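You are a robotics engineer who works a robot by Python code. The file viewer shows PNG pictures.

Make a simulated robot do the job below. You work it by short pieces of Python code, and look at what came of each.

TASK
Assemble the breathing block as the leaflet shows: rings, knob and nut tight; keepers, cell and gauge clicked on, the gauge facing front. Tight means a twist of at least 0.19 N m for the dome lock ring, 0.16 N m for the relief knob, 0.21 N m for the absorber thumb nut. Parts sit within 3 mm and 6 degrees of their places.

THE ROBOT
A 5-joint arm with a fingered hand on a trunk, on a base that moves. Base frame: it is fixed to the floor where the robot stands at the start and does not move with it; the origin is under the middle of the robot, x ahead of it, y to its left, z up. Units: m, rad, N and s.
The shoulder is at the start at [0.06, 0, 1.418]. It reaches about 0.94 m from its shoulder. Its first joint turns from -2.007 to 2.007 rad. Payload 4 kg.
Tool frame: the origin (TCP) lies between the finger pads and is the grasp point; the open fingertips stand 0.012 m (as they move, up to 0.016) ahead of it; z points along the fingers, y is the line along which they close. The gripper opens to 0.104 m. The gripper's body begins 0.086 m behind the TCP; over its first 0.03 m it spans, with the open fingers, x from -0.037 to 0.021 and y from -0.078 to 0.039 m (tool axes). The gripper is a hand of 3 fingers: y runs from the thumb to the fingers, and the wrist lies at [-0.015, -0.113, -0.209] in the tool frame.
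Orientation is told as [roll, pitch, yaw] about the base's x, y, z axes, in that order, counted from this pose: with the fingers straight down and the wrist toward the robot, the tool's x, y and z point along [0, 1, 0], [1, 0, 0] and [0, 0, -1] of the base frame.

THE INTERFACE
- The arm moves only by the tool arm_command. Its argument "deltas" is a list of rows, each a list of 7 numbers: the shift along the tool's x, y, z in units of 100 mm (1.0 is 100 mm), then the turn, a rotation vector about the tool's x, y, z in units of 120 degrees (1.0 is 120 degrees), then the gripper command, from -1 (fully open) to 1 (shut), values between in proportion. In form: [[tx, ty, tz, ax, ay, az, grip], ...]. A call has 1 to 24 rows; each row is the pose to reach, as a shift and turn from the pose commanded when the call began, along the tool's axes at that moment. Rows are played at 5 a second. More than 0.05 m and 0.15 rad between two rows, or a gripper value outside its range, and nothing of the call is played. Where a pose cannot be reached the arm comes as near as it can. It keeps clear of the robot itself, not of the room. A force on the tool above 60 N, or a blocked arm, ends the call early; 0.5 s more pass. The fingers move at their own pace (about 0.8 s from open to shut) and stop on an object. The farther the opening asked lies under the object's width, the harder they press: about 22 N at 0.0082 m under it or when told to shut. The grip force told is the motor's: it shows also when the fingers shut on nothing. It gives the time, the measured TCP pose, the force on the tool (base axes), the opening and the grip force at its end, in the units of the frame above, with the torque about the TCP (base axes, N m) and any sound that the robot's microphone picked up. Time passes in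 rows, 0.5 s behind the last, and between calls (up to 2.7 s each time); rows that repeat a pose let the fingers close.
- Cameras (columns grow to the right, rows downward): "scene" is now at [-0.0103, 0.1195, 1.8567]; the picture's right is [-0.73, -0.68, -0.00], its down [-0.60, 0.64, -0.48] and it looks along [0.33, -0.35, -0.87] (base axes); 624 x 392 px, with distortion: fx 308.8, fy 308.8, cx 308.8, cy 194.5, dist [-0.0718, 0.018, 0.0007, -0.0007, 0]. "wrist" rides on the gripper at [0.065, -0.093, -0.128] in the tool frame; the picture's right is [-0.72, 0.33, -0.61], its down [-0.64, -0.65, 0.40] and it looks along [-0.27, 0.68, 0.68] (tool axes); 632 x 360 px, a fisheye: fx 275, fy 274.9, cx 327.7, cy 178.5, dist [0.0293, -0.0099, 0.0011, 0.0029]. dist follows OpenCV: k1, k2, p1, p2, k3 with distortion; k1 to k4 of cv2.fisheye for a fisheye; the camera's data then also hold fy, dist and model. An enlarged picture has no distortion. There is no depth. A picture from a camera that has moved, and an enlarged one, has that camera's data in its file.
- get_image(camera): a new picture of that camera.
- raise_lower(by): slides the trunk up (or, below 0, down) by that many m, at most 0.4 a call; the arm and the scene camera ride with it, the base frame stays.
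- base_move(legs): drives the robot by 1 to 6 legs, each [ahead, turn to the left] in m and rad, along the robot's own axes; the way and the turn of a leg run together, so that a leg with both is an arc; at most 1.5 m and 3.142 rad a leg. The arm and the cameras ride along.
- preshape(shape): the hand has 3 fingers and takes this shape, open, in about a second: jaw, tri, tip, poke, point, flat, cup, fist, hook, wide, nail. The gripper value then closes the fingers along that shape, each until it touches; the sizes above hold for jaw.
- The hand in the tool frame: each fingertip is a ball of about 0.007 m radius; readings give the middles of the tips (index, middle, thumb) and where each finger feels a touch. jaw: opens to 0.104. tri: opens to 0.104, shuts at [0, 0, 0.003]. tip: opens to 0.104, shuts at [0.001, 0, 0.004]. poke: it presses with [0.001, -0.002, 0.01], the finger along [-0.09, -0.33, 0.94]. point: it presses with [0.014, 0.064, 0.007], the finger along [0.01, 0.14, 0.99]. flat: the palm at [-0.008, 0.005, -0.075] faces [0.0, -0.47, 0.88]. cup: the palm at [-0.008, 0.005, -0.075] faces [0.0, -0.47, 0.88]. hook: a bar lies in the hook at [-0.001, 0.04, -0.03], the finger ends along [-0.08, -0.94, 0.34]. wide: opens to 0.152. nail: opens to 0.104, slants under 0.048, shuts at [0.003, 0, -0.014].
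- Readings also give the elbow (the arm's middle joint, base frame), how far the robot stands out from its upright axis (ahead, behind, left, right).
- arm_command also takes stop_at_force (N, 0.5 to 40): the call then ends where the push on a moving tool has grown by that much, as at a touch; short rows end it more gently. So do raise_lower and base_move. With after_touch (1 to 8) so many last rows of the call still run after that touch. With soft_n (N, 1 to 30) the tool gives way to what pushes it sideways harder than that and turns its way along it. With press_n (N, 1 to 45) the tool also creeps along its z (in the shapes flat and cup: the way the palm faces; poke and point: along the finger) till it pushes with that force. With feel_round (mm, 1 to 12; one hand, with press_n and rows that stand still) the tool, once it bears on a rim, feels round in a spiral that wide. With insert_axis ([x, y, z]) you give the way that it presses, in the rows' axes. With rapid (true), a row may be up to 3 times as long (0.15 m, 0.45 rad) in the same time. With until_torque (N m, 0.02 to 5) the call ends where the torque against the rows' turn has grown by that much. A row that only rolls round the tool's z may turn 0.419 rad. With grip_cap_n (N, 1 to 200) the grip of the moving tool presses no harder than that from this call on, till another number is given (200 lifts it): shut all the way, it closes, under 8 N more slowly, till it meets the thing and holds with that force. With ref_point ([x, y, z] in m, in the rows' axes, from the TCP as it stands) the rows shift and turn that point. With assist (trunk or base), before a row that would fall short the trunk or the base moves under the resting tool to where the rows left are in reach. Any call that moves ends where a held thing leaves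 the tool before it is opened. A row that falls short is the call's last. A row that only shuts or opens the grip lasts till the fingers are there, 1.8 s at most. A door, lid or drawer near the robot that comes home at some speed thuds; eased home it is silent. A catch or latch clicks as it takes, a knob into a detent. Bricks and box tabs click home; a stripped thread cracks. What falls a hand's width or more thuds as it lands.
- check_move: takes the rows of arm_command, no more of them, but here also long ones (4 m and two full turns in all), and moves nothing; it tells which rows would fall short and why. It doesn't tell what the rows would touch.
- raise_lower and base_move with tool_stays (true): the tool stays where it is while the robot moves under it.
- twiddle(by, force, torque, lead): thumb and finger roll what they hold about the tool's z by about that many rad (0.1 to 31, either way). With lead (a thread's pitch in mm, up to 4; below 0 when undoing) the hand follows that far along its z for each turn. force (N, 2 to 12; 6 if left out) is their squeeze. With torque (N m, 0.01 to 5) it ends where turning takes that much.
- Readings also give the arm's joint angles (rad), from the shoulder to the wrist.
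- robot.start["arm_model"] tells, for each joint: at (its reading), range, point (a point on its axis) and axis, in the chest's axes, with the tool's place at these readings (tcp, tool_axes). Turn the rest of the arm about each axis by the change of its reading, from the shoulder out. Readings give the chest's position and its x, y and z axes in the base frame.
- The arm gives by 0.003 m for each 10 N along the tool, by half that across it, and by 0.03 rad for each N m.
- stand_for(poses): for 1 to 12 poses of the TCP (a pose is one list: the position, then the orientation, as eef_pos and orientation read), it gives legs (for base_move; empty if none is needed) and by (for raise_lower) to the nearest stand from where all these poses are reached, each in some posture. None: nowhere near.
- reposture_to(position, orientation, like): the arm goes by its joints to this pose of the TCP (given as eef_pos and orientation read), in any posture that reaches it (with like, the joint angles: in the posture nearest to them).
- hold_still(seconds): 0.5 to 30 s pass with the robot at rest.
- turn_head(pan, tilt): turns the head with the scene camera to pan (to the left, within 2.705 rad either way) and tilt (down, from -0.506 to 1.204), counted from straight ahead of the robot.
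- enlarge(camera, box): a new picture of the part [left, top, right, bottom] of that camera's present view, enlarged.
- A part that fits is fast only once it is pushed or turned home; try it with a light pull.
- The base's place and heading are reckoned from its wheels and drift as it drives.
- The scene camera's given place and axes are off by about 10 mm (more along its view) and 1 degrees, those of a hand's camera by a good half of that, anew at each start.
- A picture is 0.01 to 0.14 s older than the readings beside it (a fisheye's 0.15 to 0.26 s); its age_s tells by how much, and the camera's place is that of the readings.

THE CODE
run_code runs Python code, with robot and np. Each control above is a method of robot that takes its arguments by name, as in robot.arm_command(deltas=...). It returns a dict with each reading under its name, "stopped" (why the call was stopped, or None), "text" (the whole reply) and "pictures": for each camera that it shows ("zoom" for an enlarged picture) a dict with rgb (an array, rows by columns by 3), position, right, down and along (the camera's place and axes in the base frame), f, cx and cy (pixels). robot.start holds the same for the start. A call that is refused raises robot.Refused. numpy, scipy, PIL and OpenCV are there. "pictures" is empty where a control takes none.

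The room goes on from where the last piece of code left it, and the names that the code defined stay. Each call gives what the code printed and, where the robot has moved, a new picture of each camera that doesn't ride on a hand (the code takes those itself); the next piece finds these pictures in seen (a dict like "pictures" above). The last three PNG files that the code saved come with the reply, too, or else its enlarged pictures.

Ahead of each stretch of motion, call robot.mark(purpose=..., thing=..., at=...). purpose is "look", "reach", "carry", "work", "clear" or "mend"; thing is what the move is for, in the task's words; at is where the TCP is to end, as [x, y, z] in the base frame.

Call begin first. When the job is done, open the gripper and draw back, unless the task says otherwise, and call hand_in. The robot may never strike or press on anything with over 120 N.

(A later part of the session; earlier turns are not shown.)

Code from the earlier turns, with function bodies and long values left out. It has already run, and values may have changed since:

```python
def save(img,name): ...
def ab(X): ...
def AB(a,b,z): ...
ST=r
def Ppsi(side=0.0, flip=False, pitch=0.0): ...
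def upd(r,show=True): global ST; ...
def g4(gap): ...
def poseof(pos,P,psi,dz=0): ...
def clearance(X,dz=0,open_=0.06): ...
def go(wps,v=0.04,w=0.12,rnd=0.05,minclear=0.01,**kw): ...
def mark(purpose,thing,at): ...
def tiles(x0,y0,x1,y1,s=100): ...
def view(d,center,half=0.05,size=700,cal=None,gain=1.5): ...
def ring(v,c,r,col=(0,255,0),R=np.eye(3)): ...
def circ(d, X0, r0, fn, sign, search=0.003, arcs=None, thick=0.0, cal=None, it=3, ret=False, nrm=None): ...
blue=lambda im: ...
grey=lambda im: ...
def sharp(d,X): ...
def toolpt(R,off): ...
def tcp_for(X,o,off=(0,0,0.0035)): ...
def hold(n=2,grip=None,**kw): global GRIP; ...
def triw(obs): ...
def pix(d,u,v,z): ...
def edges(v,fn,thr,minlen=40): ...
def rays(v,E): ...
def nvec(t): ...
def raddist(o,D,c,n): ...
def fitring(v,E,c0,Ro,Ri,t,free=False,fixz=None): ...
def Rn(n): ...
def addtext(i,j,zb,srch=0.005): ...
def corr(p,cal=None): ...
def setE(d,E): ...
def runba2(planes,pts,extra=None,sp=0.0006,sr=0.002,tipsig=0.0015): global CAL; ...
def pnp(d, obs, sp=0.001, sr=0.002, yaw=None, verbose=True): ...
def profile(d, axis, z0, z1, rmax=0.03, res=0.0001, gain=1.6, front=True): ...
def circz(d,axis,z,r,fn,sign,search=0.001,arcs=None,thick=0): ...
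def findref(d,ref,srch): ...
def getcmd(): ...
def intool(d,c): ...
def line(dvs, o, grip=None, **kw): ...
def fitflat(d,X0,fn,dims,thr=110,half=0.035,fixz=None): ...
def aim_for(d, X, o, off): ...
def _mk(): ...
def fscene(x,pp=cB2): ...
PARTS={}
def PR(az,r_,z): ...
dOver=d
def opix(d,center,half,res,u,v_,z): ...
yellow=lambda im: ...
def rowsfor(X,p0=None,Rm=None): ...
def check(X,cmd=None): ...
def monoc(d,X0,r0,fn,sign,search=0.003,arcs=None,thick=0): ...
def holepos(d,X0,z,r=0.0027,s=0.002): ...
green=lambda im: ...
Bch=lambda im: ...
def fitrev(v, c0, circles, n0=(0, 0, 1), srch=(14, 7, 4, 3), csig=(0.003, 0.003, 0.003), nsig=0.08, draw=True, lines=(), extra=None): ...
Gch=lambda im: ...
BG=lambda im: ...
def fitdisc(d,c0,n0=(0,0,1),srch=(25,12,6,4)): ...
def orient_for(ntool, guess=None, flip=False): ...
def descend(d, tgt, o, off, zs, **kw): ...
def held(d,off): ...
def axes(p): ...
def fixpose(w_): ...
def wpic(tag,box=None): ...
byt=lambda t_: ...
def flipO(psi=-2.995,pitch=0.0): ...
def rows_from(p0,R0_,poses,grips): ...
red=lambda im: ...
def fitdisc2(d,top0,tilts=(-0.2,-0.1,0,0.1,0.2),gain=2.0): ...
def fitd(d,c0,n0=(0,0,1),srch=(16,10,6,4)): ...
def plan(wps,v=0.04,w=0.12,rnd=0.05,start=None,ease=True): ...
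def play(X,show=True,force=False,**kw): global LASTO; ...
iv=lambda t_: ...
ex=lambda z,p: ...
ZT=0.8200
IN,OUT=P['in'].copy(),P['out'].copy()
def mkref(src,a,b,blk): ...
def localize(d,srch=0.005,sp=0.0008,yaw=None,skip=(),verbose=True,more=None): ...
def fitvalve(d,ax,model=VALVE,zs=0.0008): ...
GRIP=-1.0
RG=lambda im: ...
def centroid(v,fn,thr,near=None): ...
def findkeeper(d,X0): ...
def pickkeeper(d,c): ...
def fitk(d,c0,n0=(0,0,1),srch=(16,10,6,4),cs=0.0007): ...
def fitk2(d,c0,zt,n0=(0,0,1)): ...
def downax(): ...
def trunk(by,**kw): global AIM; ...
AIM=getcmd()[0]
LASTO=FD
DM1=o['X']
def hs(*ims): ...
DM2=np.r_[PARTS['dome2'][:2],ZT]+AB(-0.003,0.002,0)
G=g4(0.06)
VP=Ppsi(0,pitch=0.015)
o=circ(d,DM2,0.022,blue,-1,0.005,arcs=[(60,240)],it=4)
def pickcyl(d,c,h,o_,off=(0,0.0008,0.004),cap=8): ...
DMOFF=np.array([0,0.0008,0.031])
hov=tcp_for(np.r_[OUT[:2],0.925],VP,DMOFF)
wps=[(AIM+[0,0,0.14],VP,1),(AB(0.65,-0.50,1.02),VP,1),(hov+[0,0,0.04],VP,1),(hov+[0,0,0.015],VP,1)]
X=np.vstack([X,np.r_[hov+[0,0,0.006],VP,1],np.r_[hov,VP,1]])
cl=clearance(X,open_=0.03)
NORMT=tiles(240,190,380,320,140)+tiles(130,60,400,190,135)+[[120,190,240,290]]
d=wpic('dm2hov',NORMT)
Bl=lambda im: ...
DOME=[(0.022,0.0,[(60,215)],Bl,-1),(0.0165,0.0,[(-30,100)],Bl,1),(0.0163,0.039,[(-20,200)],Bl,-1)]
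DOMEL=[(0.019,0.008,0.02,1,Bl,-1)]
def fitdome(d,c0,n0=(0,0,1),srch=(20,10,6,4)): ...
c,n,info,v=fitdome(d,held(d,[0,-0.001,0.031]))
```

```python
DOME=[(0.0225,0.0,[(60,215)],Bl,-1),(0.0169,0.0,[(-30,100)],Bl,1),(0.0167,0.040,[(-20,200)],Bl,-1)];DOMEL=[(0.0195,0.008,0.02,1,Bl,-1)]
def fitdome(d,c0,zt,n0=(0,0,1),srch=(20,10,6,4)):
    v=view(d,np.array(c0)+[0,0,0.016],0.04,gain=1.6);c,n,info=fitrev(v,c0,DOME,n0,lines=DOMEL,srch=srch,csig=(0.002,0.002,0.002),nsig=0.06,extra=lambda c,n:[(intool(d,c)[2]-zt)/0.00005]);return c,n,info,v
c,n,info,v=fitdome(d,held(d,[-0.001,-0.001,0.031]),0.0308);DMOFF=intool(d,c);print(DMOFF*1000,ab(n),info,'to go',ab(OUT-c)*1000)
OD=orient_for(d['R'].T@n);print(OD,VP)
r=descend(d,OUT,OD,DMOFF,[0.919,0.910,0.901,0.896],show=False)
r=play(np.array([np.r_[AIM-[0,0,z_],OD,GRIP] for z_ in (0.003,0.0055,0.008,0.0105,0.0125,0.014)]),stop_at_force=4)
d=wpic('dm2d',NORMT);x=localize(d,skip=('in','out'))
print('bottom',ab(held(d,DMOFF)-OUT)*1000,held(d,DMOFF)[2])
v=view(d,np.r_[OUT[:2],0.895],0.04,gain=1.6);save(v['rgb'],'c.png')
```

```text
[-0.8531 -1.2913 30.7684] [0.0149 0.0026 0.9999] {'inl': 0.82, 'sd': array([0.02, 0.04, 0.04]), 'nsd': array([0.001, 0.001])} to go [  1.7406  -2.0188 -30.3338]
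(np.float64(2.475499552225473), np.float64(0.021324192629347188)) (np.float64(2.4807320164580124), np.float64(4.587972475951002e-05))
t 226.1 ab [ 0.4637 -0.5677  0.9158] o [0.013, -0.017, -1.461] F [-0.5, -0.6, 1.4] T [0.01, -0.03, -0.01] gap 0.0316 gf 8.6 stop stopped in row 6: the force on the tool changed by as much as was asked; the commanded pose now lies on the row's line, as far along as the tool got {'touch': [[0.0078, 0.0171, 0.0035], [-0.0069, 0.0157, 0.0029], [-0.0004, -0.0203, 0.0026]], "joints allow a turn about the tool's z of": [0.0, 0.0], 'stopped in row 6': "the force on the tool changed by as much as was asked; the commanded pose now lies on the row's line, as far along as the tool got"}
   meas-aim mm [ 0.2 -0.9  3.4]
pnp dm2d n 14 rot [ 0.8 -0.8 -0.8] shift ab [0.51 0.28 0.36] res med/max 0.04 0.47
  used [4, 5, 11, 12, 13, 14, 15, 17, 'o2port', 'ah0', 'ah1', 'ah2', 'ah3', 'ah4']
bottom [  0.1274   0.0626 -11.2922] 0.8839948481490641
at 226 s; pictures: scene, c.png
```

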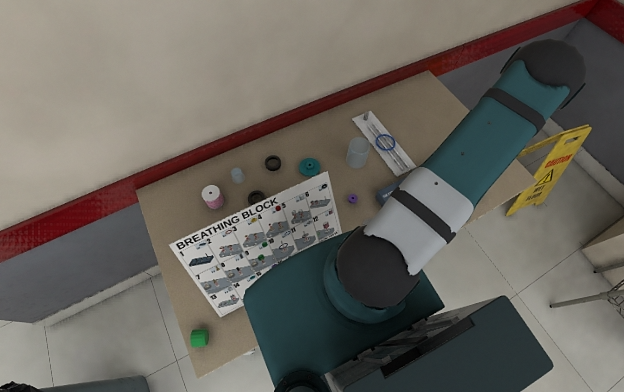

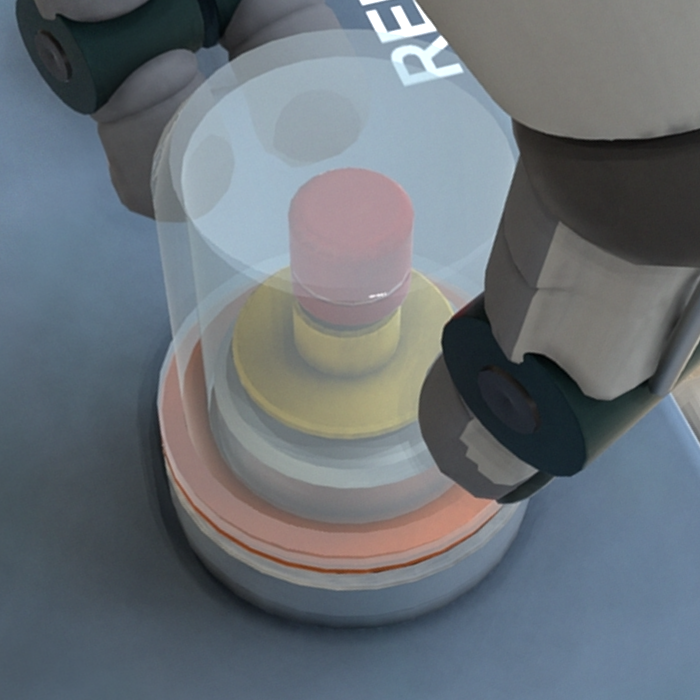

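```python
mark('clear','dome',AIM+[0,0,0.05])
G=g4(0.06)
r=line([[0,0,0],[0,0,0.002]],OD,grip=G,grip_cap_n=200,show=False)
mark('reach','dome',DM1+[0,0,0.03])
hov=tcp_for(DM1+[0,0,0.03],VP,(0,0.0,0.004))
wps=[(AIM+[0,0,0.07],OD,G),(AB(0.68,-0.46,1.04),VP,G),(AB(0.82,-0.28,1.04),VP,G),(AB(0.855,-0.09,1.0),VP,G),(hov+[0,0,0.075],VP,G)]
X=plan(wps,0.046,0.14,0.08);X=np.vstack([X,np.r_[hov+[0,0,0.06],VP,G],np.r_[hov+[0,0,0.05],VP,G]]);cl=clearance(np.vstack([X,np.r_[hov,VP,G]]),open_=0.04);print(len(X),cl);assert min(cl.values())>0.02
r=play(X)
d=wpic('dm1h',tiles(220,190,360,330,140));save(d['raw']['rgb'],'w.png')
o=circ(d,DM1,0.0224,blue,-1,0.005,arcs=[(60,240)],it=4);print(ab(o['X']),o['r'],o['inl'],'pic-aim',ab(d['p']-AIM)*1000)
assert o['inl']>0.7 and abs(o['r']-0.0224)<0.0006
pickcyl(d,o['X'],0.027,VP,off=(-0.0003,0.0,0.004))
mark('carry','dome',IN)
hov=tcp_for(np.r_[IN[:2],0.925],VP,DMOFF)
wps=[(AIM+[0,0,0.16],VP,1),(AB(0.82,-0.27,1.04),VP,1),(AB(0.66,-0.45,1.03),VP,1),(hov+[0,0,0.035],VP,1),(hov+[0,0,0.015],VP,1)]
X=plan(wps,0.044,0.13,0.06);X=np.vstack([X,np.r_[hov+[0,0,0.006],VP,1],np.r_[hov,VP,1]]);cl=clearance(X,open_=0.03);print(len(X),cl);assert min(cl.values())>0.015
r=play(X)
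d=wpic('dm1hov',NORMT);x=localize(d,skip=('in','out'))
c,n,info,v=fitdome(d,held(d,[-0.001,-0.001,0.031]),0.0308);DMOFF=intool(d,c);print(DMOFF*1000,ab(n),info,'to go',ab(IN-c)*1000);save(v['rgb'],'c.png')
```

```text
21 {'upper': 0.232, 'fore': 0.065, 'hand': 0.085, 'cam': 0.09, 'fing': 0.189, 'thumb': 0.135}
t 232.2 ab [ 0.8541 -0.0421  0.9052] o [0.004, -0.014, -0.014] F [0.4, 0.0, 0.8] T [0.01, 0.02, -0.02] gap 0.061 gf 0.1 stop None {"joints allow a turn about the tool's z of": [0.0, 0.0]}
   meas-aim mm [-1.1  1.7  1.2]
[ 0.8562 -0.0488  0.82  ] 0.022355413245039136 0.8833333333333333 pic-aim [-1.4441  1.0554  0.3566]
t 235.4 ab [ 0.857  -0.0501  0.8514] o [0.001, -0.015, -0.024] F [0.6, 0.1, 0.3] T [-0.02, 0.01, -0.02] gap 0.0294 gf 8.2 stop None {'mean force': [0.02, 0.09, 0.41], 'touch': [[0.0085, 0.0169, 0.0035], [-0.0075, 0.0154, 0.0044], [0.0009, -0.0194, 0.0025]], "joints allow a turn about the tool's z of": [0.0, 0.0]}
[[0.0093, 0.0224, 0.005], [-0.009, 0.0207, 0.0037], [0.0001, -0.0269, 0.0032]]
22 {'upper': 0.245, 'fore': 0.072, 'hand': 0.085, 'cam': 0.074, 'fing': 0.175, 'thumb': 0.125}
t 240.3 ab [ 0.4624 -0.4785  0.9556] o [-0.002, -0.01, -1.364] F [-0.1, 0.4, 0.9] T [-0.03, 0.02, -0.01] gap 0.0291 gf 7.8 stop None {'touch': [[0.0077, 0.0167, 0.0041], [-0.0069, 0.016, 0.0032], [0.0004, -0.0216, 0.0029]], "joints allow a turn about the tool's z of": [0.0, 0.0]}
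   meas-aim mm [-0.5 -1.9 -0.2]
pnp dm1hov n 22 rot [ 2.7 -1.6 -2.7] shift ab [-0.06 -0.04 -0.46] res med/max 0.08 0.36
  used [0, 1, 2, 4, 5, 10, 12, 13, 14, 15, 16, 17, 20, 21, 22, 25, 'o2port', 'ah0', 'ah1', 'ah2', 'ah3', 'ah4']
[-0.8304 -1.7609 30.8905] [0.0318 0.0005 0.9995] {'inl': 0.84, 'sd': array([0.02, 0.04, 0.04]), 'nsd': array([0.001, 0.001])} to go [  0.2822  -0.1066 -29.5714]
at 240 s; pictures: scene, w.png, c.png
```

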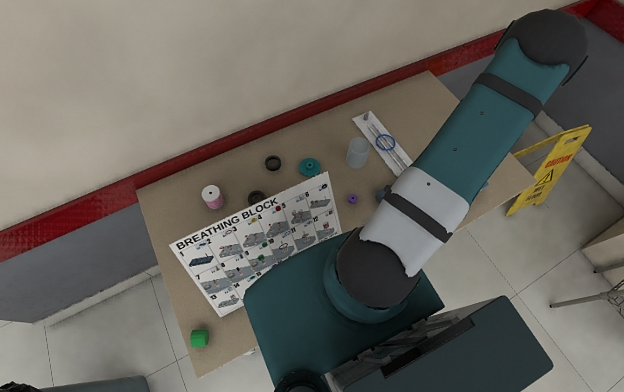

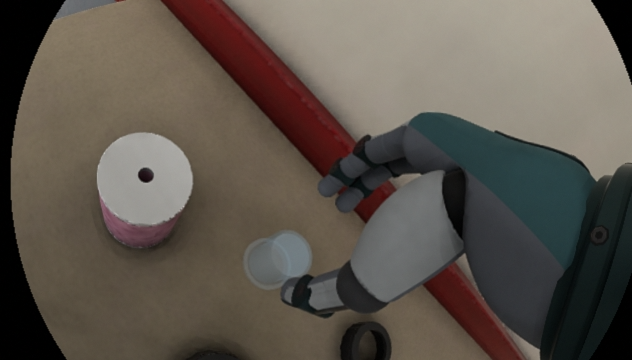

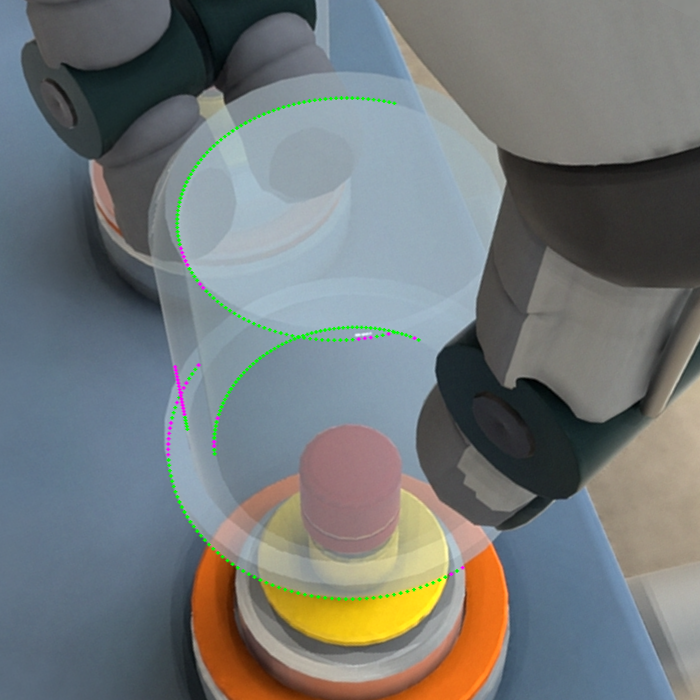

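```python
OD=orient_for(d['R'].T@n);print(OD)
r=descend(d,IN,OD,DMOFF,[0.919,0.910,0.901,0.896],show=False)
r=play(np.array([np.r_[AIM-[0,0,z_],OD,GRIP] for z_ in (0.003,0.0055,0.008,0.0105,0.0125,0.014)]),stop_at_force=4)
d=wpic('dm1d',NORMT);x=localize(d,skip=('in','out'),verbose=False)
zb=held(d,DMOFF)[2];print('bottom',ab(held(d,DMOFF)-IN)*1000,zb)
v=view(d,np.r_[IN[:2],0.895],0.04,500,gain=1.6);save(v['rgb'],'a.png')
assert zb<0.8855
mark('clear','dome',AIM+[0,0,0.06])
G=g4(0.06)
r=line([[0,0,0],[0,0,0.002],[0,0,0.015],[0,0,0.04],[0,0,0.06]],OD,grip=G,grip_cap_n=200,show=False)
RA=np.r_[PARTS['ringA'][:2],ZT]+AB(0.001,-0.002,0)
mark('reach','dome lock ring',RA+[0,0,0.016])
r=upd(robot.preshape(shape='tip'),False);GRIP=-1.0
G=g4(0.08)
hov=tcp_for(RA+[0,0,0.013],VP,(0,0.0,0.004))
wps=[(AB(0.66,-0.45,1.03),VP,G),(AB(0.83,-0.26,1.02),VP,G),(hov+[0,0,0.075],VP,G)]
X=plan(wps,0.046,0.14,0.08);X=np.vstack([X,np.r_[hov+[0,0,0.06],VP,G],np.r_[hov+[0,0,0.05],VP,G]]);cl=clearance(np.vstack([X,np.r_[hov,VP,G]]),open_=0.05);print(len(X),cl);assert min(cl.values())>0.02
r=play(X)
d=wpic('rAh',tiles(220,190,360,330,140));save(d['raw']['rgb'],'w.png')
v=view(d,RA+[0,0,0.01],0.04,gain=2.2);save(v['rgb'],'c.png')
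```

```text
(np.float64(2.4726927202936158), np.float64(0.040655023076676074))
t 243.2 ab [ 0.4615 -0.4761  0.9169] o [0.024, -0.024, -1.402] F [-1.2, -2.0, 0.4] T [0.02, -0.01, -0.01] gap 0.0296 gf 7.5 stop stopped in row 6: the force on the tool changed by as much as was asked; the commanded pose now lies on the row's line, as far along as the tool got {'touch': [[0.0081, 0.0177, 0.0039], [-0.0069, 0.0159, 0.004], [0.0012, -0.0207, 0.0031]], "joints allow a turn about the tool's z of": [0.0, 0.0], 'stopped in row 6': "the force on the tool changed by as much as was asked; the commanded pose now lies on the row's line, as far along as the tool got"}
   meas-aim mm [-0.8  0.5  3.9]
bottom [  0.6065   0.9881 -10.0447] 0.8852439290203246
16 {'upper': 0.222, 'fore': 0.055, 'hand': 0.074, 'cam': 0.069, 'fing': 0.175, 'thumb': 0.119}
t 251.6 ab [ 0.8496 -0.1808  0.887 ] o [-0.002, -0.016, -0.26] F [0.6, -0.4, 0.1] T [-0.01, -0.01, -0.03] gap 0.0822 gf 0.1 stop None {"joints allow a turn about the tool's z of": [0.0, 0.0]}
   meas-aim mm [-2. -1.  0.]
at 252 s; pictures: scene, a.png, w.png, c.png
```

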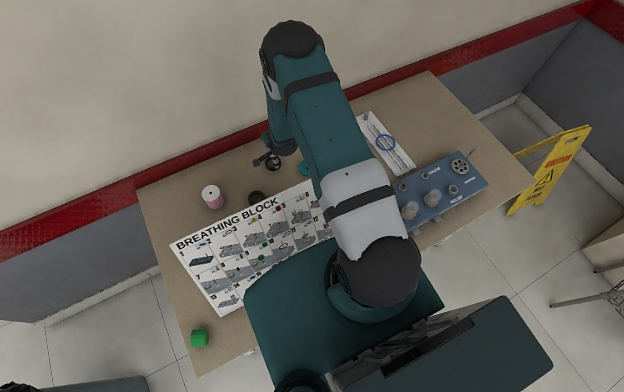

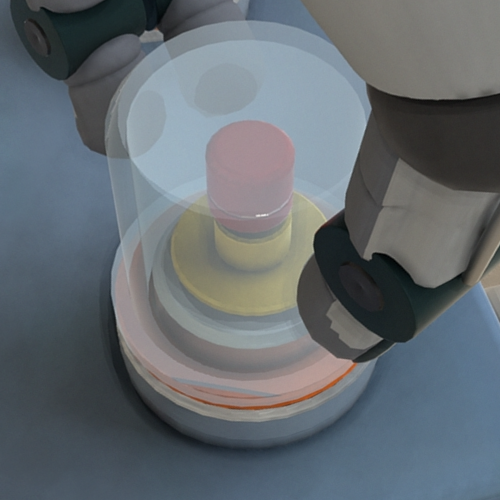

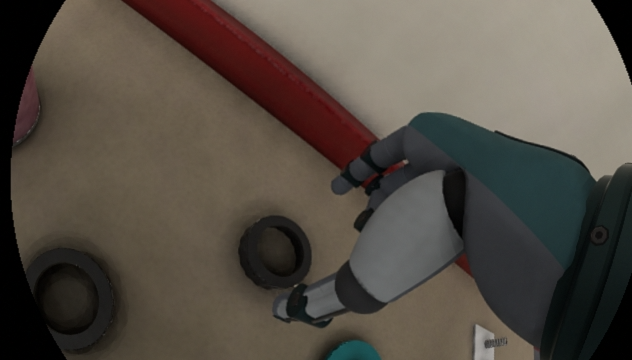

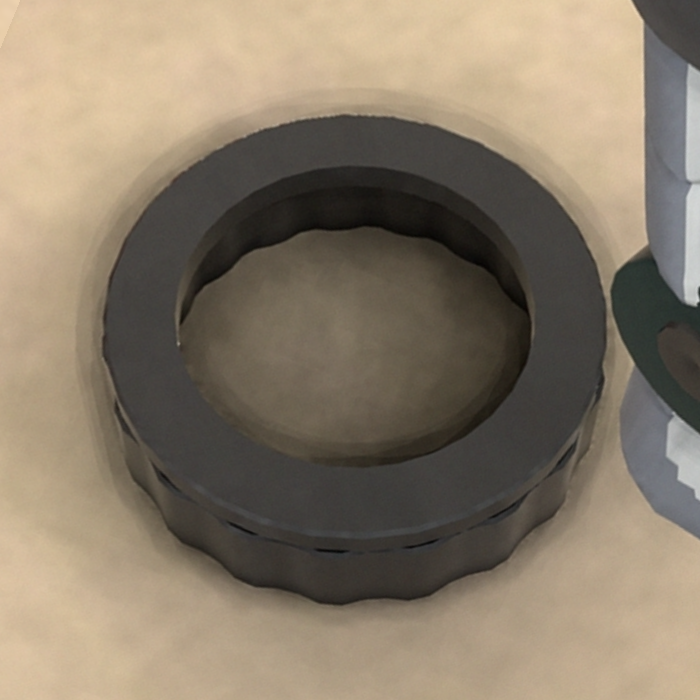

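```python
ob=circ(d,RA,0.0283,grey,1,0.004,arcs=[(115,245)],it=4);print('bottom',ab(ob['X']),ob['r'],ob['inl'])
for h in (0.015,0.017,0.019):
    ot=circ(d,RA+[0,0,h],0.028,grey,1,0.003,arcs=[(-75,85)],it=4);oi=circ(d,RA+[0,0,h],0.02,grey,-1,0.003,arcs=[(115,245)],it=4)
    print(h,ab(ot['X']),round(ot['r'],5),ot['inl'],ab(oi['X']),round(oi['r'],5),oi['inl'])
print('pic-aim',ab(d['p']-AIM)*1000)
oo=circ(dOver,RA+[0,0,0.017],0.02,grey,-1,0.003,arcs=[(100,260)],it=4);print(ab(oo['X']),oo['r'],oo['inl'])
```

```text
bottom [ 0.8528 -0.1816  0.82  ] 0.028910876212782495 0.5813953488372093
0.015 [ 0.8527 -0.1814  0.835 ] 0.02832 1.0 [ 0.8507 -0.1797  0.835 ] 0.0169 0.5348837209302325
0.017 [ 0.8517 -0.1806  0.837 ] 0.028 1.0 [ 0.8507 -0.1799  0.837 ] 0.01751 0.3023255813953488
0.019 [ 0.8507 -0.1797  0.839 ] 0.02768 1.0 [ 0.8505 -0.1794  0.839 ] 0.01792 0.3953488372093023
pic-aim [-1.6548 -0.4778 -0.2416]
[ 0.8497 -0.1788  0.837 ] 0.01659538423581073 0.33962264150943394
at 252 s; pictures: none, as the robot has not moved
```

```python
RAc=(ob['X']+circ(d,RA+[0,0,0.016],0.028,grey,1,0.003,arcs=[(-75,85)],it=4)['X'])/2
pickcyl(d,RAc,0.0115,VP,off=(0.0,-0.001,0.004),cap=10)
mark('carry','dome lock ring',OUT)
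ROFF=np.array([0,-0.002,0.0155])
hov=tcp_for(np.r_[OUT[:2],0.931],VP,ROFF)
wps=[(AIM+[0,0,0.16],VP,1),(AB(0.80,-0.33,1.03),VP,1),(AB(0.62,-0.50,1.02),VP,1),(hov+[0,0,0.04],VP,1),(hov+[0,0,0.015],VP,1)]
X=plan(wps,0.044,0.13,0.06);X=np.vstack([X,np.r_[hov+[0,0,0.006],VP,1],np.r_[hov,VP,1]]);cl=clearance(X,open_=0.04);print(len(X),cl);assert min(cl.values())>0.015
r=play(X)
d=wpic('rAhov',tiles(240,170,400,330,170)+tiles(130,60,400,190,135)+[[120,190,240,290],[130,280,250,360]]);save(d['raw']['rgb'],'w.png');x=localize(d,skip=('in','out'))
v=view(d,held(d,ROFF)+[0,0,0.006],0.042,gain=2.0);save(v['rgb'],'c.png')
```

```text
t 255.1 ab [ 0.8547 -0.1819  0.835 ] o [-0.002, -0.016, -0.26] F [0.3, 0.6, -0.1] T [0.05, 0.01, -0.02] gap 0.0513 gf 9.8 stop None {'mean force': [-0.03, -0.1, 0.08], 'touch': [[-0.0004, 0.0277, 0.0039], None, [0.0019, -0.0299, 0.0027]], "joints allow a turn about the tool's z of": [0.0, 0.0]}
[[0.0001, 0.0317, 0.0048], [-0.0089, -0.0034, -0.0525], [0.0002, -0.0351, 0.0028]]
20 {'upper': 0.237, 'fore': 0.063, 'hand': 0.079, 'cam': 0.08, 'fing': 0.193, 'thumb': 0.141}
t 259.6 ab [ 0.4635 -0.5684  0.9476] o [-0.003, -0.018, -1.443] F [-1.1, -0.3, 0.6] T [0.0, 0.04, -0.02] gap 0.0507 gf 10.1 stop None {'touch': [[-0.0014, 0.0282, 0.004], None, [0.0, -0.0298, 0.0028]], "joints allow a turn about the tool's z of": [0.0, 0.0]}
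   meas-aim mm [ 0.4 -0.8  1.1]
pnp rAhov n 17 rot [ 0.8 -0.9 -0. ] shift ab [0.1  0.76 0.36] res med/max 0.06 0.43
  used [3, 4, 5, 11, 12, 13, 14, 15, 16, 17, 18, 'o2port', 'ah0', 'ah1', 'ah2', 'ah3', 'ah4']
at 260 s; pictures: scene, w.png, c.png
```

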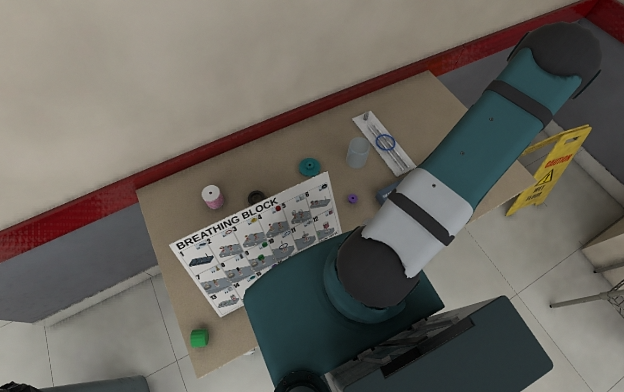

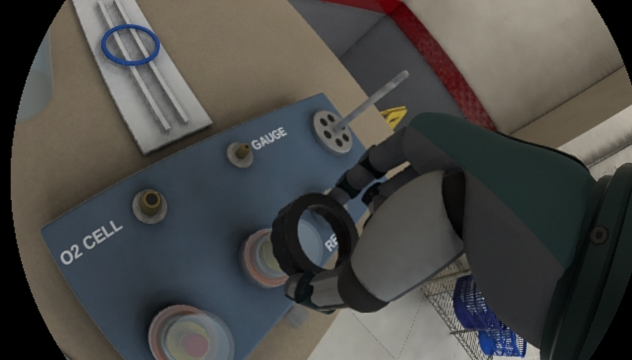

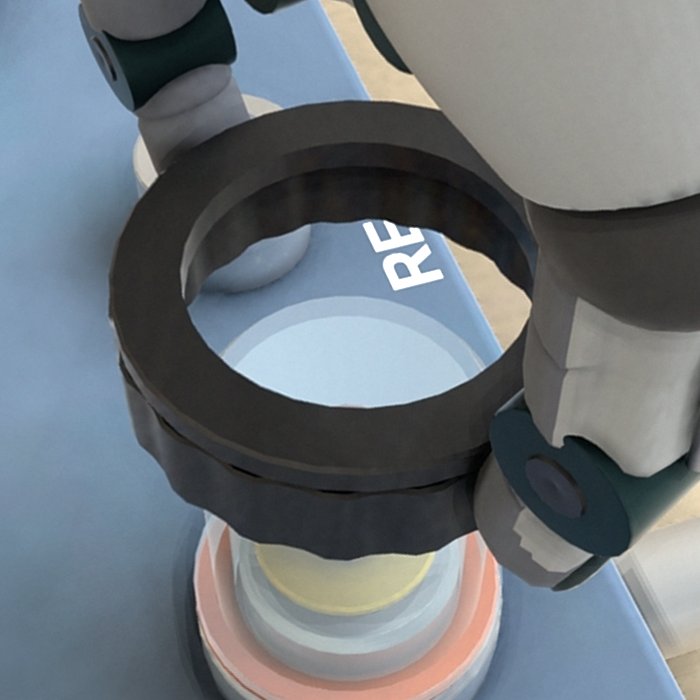

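```python
RING=[(0.0283,0.0157,[(-15,25),(50,88)],Bl,1),(0.0201,0.016,[(100,235)],Bl,-1),(0.0286,0.0,[(120,200)],Bl,1)]
def fitlr(d,c0,zt,n0=(0,0,1),srch=(22,12,6,4)):
    v=view(d,np.array(c0)+[0,0,0.008],0.042,gain=1.8);c,n,info=fitrev(v,c0,RING,n0,srch=srch,csig=(0.002,0.002,0.002),nsig=0.06,extra=lambda c,n:[(intool(d,c)[2]-zt)/0.0002]);return c,n,info,v
c,n,info,v=fitlr(d,held(d,[-0.0005,-0.0015,0.0153]),0.0153);ROFF=intool(d,c);print(ROFF*1000,ab(n),info,'to go',ab(OUT-c)*1000,'top',ab(OUT-c-n*0.014)*1000)
v2=view(d,np.r_[OUT[:2],0.915],0.042,gain=1.5)
cd,nd,info=fitrev(v2,np.r_[OUT[:2],0.8832],[(0.0225,0.0,[(100,260)],Bl,0),(0.0167,0.040,[(-50,50)],Bl,-1)],srch=(10,6,4),csig=(0.0007,)*3,nsig=0.01);print(ab(cd-OUT)*1000,cd[2],ab(nd),info)
save(hs(v['rgb'],v2['rgb']),'c.png')
```

```text
[-2.7282  0.4252 14.2936] [0.004  0.0248 0.9997] {'inl': 0.71, 'sd': array([0.06, 0.14, 0.15]), 'nsd': array([0.003, 0.002])} to go [  2.1262   3.2894 -37.0293] top [  2.0707   2.9419 -51.0249]
[  0.2959   0.7794 -10.3817] 0.8849053575602946 [-0.0003 -0.0059  1.    ] {'inl': 0.73, 'sd': array([0.06, 0.09, 0.34]), 'nsd': array([0.005, 0.007])}
at 260 s; pictures: c.png
```

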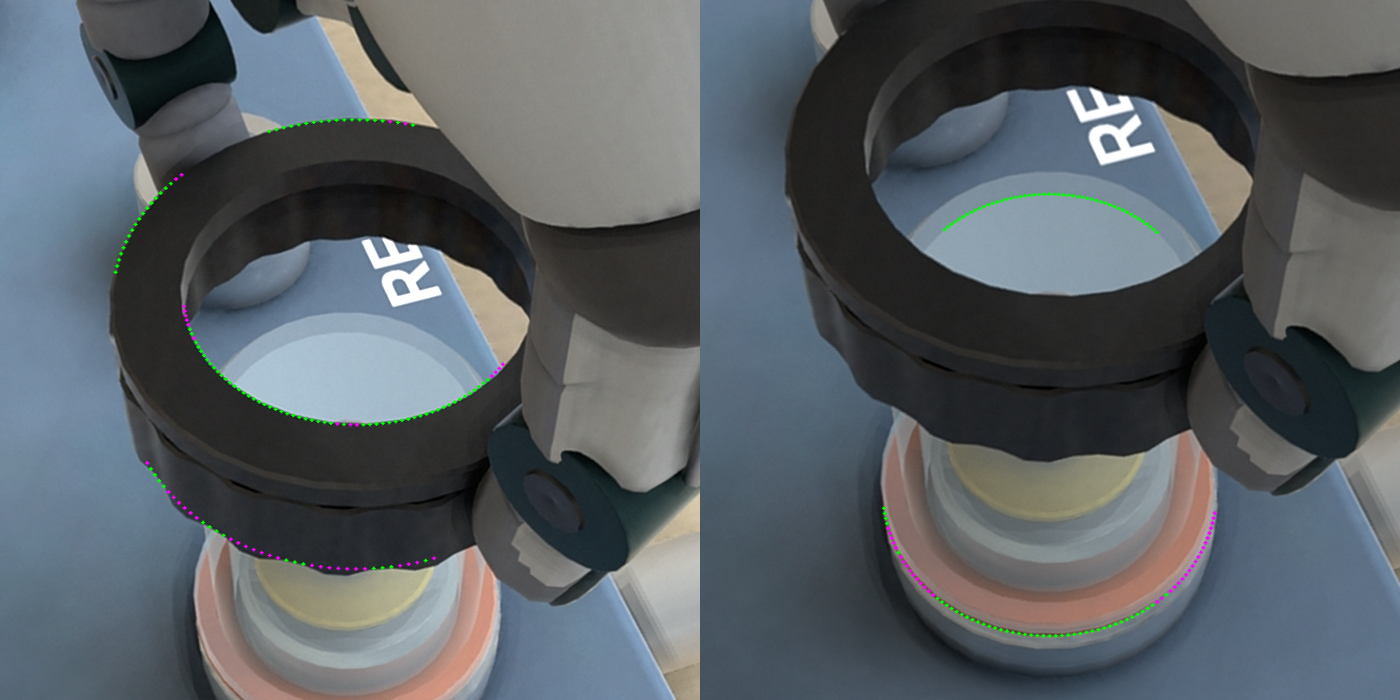

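```python
ROFF=np.array([-0.0022,-0.0006,0.015])
OD=orient_for(d['R'].T@(0.5*n+[0,0,0.5]));print(OD)
r=descend(d,OUT,OD,ROFF,[0.927,0.920,0.915],show=False)
r=play(np.array([np.r_[AIM-[0,0,z_],OD,GRIP] for z_ in (0.003,0.006,0.010,0.015,0.020,0.025,0.029,0.032,0.034,0.036)]),stop_at_force=4);print(r['fingertips'])
d=wpic('rAd',tiles(240,170,400,330,170)+tiles(130,60,400,190,135)+[[120,190,240,290]]);x=localize(d,skip=('in','out'),verbose=False)
print('bottom',ab(held(d,ROFF)-OUT)*1000,held(d,ROFF)[2])
v=view(d,np.r_[OUT[:2],0.90],0.048,gain=1.8);save(v['rgb'],'c.png')
```

```text
(np.float64(2.4909529966002886), np.float64(0.008182583271160213))
t 262.8 ab [ 0.4644 -0.5669  0.9022] o [0.002, -0.011, -1.443] F [-0.2, -0.8, 1.3] T [-0.02, -0.03, 0.02] gap 0.0507 gf 10.0 stop stopped in row 8: the force on the tool changed by as much as was asked; the commanded pose now lies on the row's line, as far along as the tool got {'touch': [[-0.0012, 0.0278, 0.0036], [-0.0093, 0.0136, -0.0262], [0.0016, -0.0305, 0.0022]], "joints allow a turn about the tool's z of": [0.0, 0.0], 'stopped in row 8': "the force on the tool changed by as much as was asked; the commanded pose now lies on the row's line, as far along as the tool got"}
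   meas-aim mm [-0.6 -1.3  8.3]
[[0.0001, 0.0317, 0.0048], [-0.0093, -0.0023, -0.0578], [0.0003, -0.0351, 0.003]]
bottom [-0.3129  0.0006 -8.9804] 0.8863066772084865
at 263 s; pictures: scene, c.png
```

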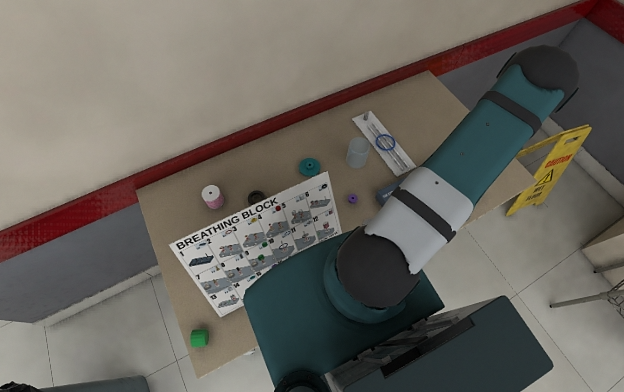

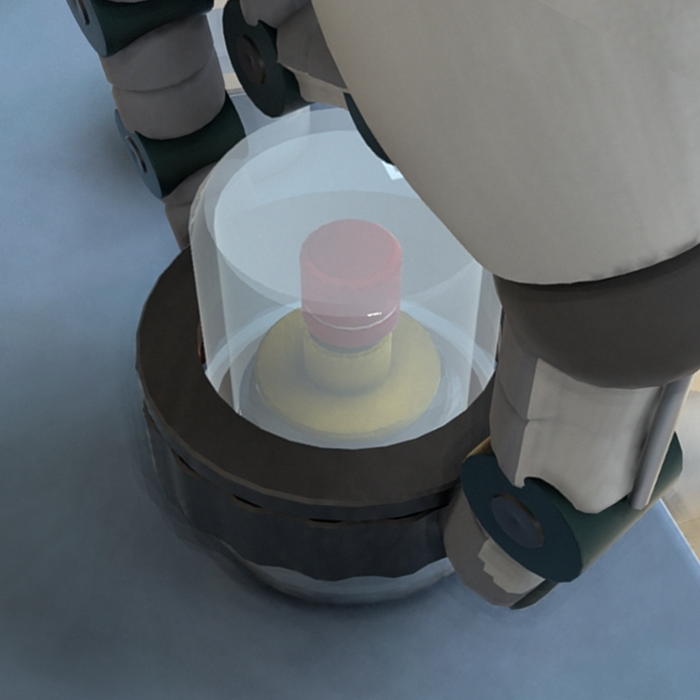

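```python
mark('clear','dome lock ring',AIM+[0,0,0.035])
G=g4(0.07)
r=line([[0,0,0],[0,0,0.001],[0,0,0.012],[0,0,0.026],[0,0,0.036]],OD,grip=G,grip_cap_n=200,show=False)
r=upd(robot.preshape(shape='tri'),False);GRIP=-1.0
RT=tiles(230,190,380,330,150)+tiles(130,60,400,190,135)+[[120,190,240,290]]
d=wpic('rA1',RT);x=localize(d,skip=('in','out'))
RING=[(0.0281,0.0,[(50,88),(272,300)],Bl,1),(0.020,0.0,[(110,250)],Bl,-1),(0.0281,-0.004,[(120,240)],Bl,0)]
def ringstate(d,ax,z0):
    v=view(d,np.r_[ax[:2],z0-0.003],0.04,gain=2.2);c,n,info=fitrev(v,np.r_[ax[:2],z0],RING[:2],srch=(20,10,5,3),csig=(0.0004,0.0004,0.005),nsig=0.03);print('ring top',(ab(c-ax)[:2]*1000).round(2),round(c[2],4),ab(n).round(3),info['inl']);return c,n,v
c,n,v=ringstate(d,OUT,0.897);save(v['rgb'],'c.png')
```

```text
pnp rA1 n 18 rot [ 0.9 -1.3  0.1] shift ab [0.13 1.05 0.61] res med/max 0.06 0.44
  used [3, 4, 5, 10, 11, 12, 13, 14, 15, 16, 17, 18, 'o2port', 'ah0', 'ah1', 'ah2', 'ah3', 'ah4']
ring top [0.21 0.7 ] 0.8991 [-0.005 -0.008  1.   ] 1.0
at 266 s; pictures: scene, c.png
```

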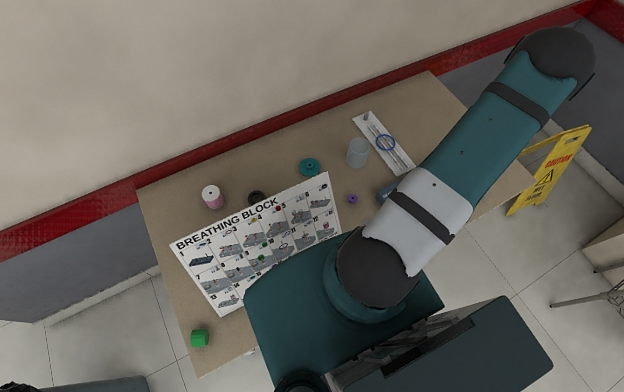

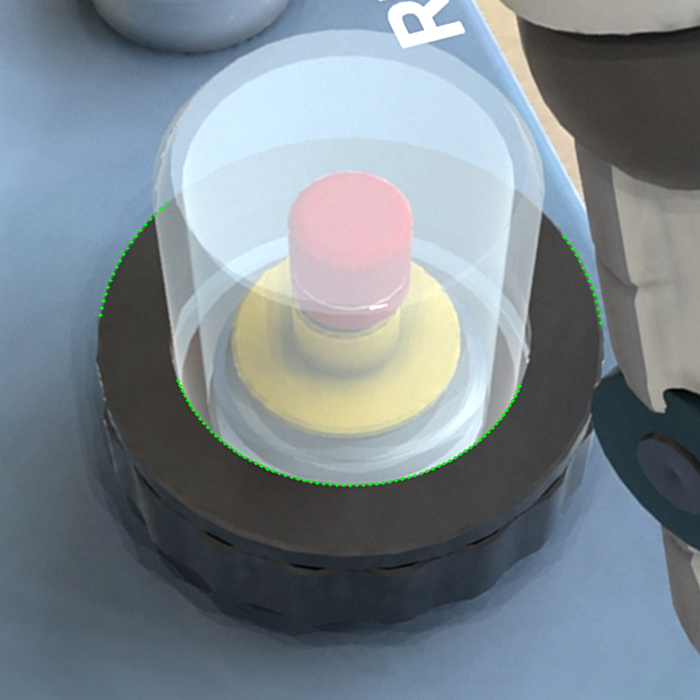

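```python
mark('work','dome lock ring',np.r_[OUT[:2],0.894])
G=g4(0.058)
BIAS=AIM-held(d,[0,0,0]);BIAS[2]=0;print(ab(BIAS)*1000)
def ringpt(ax,x,y,z):
    c_=np.r_[ax[:2],z]+BIAS;R_=poseof(c_,*VP)[0];return c_+R_[:,0]*[1,1,0]*x+R_[:,1]*[1,1,0]*y
r=go([(ringpt(OUT,-0.012,0.001,0.925),VP,g4(0.062)),(ringpt(OUT,-0.022,0.002,0.894),VP,G)],v=0.012)
TIPS=np.array(ST['fingertips']);print(TIPS)
def ythumb(x,rho): return -TIPS[2,1]-np.sqrt(rho**2-(x+TIPS[2,0])**2)
def yfing(x,rho): return max(np.sqrt(max(rho**2-(x+TIPS[i,0])**2,0))-TIPS[i,1] for i in (0,1))
print([(round(ythumb(x,0.0333),4),round(yfing(x,0.0324),4)) for x in (-0.026,-0.018,-0.009,0,0.009,0.018,0.026)])
def rowsR(ax,pts,z): return np.array([np.r_[ringpt(ax,x,y,z),VP,GRIP] for x,y in pts])
r=play(rowsR(OUT,[(x,ythumb(x,0.0335)) for x in (-0.022,-0.016,-0.008,0,0)],0.894));print(ST['fingertips'])
d=wpic('rA2',[[250,170,400,330]]);v=view(d,np.r_[OUT[:2],0.895],0.045,500,gain=2);save(v['rgb'],'c.png')
```

```text
[ 0.2022 -1.8827  0.    ]
t 267.8 ab [ 0.4406 -0.5736  0.8932] o [-0.001, -0.014, -1.491] F [-0.1, 0.3, 0.3] T [-0.03, -0.02, -0.04] gap 0.0571 gf 0.1 stop None {"joints allow a turn about the tool's z of": [0.0, 0.0]}
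   meas-aim mm [-1.8  2.8 -0.8]
[[ 0.0092  0.0364  0.0043]
 [-0.0089  0.0369  0.004 ]
 [ 0.     -0.0362  0.0031]]
[(np.float64(0.0154), np.float64(-0.0087)), (np.float64(0.0082), np.float64(-0.0052)), (np.float64(0.0041), np.float64(-0.004)), (np.float64(0.0029), np.float64(-0.0053)), (np.float64(0.0041), np.float64(-0.0045)), (np.float64(0.0082), np.float64(-0.0058)), (np.float64(0.0154), np.float64(-0.0094))]
t 269.3 ab [ 0.4628 -0.5712  0.8949] o [0.0, -0.015, -1.445] F [-0.8, 0.5, 1.1] T [0.02, -0.01, 0.04] gap 0.0599 gf 0.0 stop None {'touch': [None, None, [0.0003, -0.0309, 0.0037]], "joints allow a turn about the tool's z of": [0.0, 0.0]}
   meas-aim mm [-0.8 -0.8  0.9]
[[0.0092, 0.0364, 0.0043], [-0.0089, 0.0369, 0.004], [0.0009, -0.0387, 0.0024]]
at 269 s; pictures: scene, c.png
```

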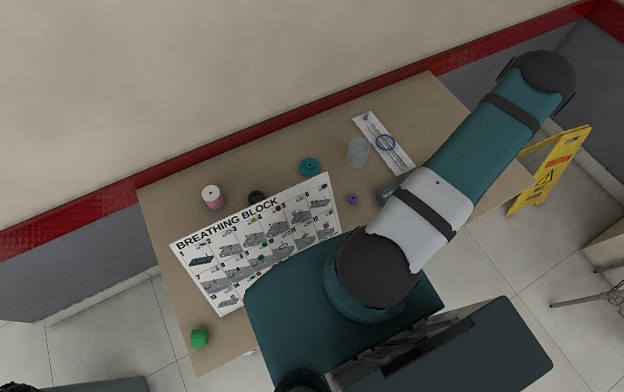

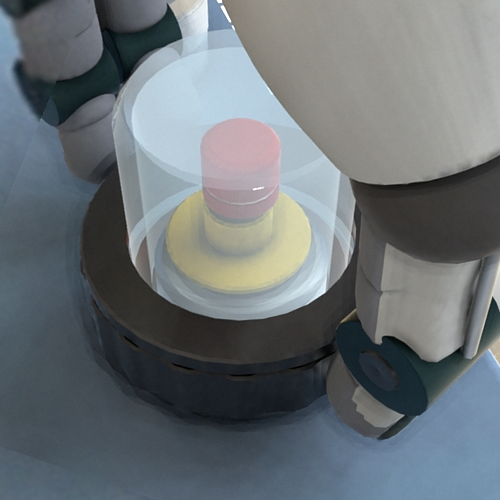

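```python
import inspect
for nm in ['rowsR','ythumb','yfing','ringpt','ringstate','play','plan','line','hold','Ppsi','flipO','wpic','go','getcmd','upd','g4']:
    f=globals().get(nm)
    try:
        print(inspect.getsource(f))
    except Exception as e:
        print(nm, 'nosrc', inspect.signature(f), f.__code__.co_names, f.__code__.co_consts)
print(BIAS, TIPS, RT, GRIP, AIM, LASTO)
```

```text
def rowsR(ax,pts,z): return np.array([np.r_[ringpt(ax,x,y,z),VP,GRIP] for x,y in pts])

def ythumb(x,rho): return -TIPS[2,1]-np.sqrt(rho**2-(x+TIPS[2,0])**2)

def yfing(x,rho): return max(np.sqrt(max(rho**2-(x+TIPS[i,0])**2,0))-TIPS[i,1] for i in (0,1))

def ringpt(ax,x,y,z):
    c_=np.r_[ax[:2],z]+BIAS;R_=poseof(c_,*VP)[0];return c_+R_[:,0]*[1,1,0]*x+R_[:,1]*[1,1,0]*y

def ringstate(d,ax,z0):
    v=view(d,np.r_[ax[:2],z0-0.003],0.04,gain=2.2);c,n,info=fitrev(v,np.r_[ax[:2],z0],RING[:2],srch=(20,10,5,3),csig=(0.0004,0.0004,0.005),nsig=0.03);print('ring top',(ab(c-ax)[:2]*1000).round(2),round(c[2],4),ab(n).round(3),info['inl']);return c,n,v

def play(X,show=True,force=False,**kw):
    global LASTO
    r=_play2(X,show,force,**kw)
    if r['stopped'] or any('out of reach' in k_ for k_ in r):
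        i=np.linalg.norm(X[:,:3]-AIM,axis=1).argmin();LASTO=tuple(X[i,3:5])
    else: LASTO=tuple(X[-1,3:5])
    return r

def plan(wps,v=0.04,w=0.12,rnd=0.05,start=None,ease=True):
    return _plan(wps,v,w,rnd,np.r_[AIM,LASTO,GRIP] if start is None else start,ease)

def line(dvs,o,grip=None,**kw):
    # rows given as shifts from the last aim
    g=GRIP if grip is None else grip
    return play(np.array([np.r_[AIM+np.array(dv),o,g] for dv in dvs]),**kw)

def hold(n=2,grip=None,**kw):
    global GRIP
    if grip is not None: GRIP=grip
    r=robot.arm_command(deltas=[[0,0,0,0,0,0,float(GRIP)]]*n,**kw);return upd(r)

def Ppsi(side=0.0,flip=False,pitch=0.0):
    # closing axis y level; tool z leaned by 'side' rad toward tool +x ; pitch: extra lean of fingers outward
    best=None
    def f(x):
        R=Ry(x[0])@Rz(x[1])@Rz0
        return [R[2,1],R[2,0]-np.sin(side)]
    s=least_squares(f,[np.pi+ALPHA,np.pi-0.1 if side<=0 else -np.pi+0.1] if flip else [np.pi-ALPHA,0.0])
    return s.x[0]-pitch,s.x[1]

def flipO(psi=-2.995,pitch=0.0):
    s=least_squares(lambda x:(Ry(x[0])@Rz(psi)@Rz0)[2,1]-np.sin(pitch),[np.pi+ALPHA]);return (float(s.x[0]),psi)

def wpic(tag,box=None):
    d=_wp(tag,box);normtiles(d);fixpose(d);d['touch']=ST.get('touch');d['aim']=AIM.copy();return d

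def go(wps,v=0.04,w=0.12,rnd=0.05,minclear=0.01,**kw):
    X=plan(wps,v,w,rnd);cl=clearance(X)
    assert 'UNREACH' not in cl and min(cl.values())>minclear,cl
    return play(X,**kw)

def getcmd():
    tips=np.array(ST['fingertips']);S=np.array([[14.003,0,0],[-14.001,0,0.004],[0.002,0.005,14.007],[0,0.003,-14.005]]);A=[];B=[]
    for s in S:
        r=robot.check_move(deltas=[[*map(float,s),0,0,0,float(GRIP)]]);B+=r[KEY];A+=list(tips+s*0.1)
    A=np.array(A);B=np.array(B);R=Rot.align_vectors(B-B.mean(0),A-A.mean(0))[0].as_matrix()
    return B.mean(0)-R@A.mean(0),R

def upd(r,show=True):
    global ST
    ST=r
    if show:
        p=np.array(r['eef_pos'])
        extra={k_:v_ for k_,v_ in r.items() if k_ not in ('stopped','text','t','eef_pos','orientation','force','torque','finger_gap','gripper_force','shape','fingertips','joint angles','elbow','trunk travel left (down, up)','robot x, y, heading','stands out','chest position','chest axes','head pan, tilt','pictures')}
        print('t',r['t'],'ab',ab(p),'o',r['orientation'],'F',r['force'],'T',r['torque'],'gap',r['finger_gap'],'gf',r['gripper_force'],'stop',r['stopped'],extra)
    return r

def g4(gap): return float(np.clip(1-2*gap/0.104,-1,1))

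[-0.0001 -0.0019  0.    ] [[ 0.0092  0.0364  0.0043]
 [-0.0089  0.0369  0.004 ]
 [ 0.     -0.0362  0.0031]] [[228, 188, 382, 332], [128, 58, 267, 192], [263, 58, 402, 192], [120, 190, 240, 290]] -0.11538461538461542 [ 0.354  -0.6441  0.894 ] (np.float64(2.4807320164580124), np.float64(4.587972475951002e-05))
at 269 s; pictures: none, as the robot has not moved
```

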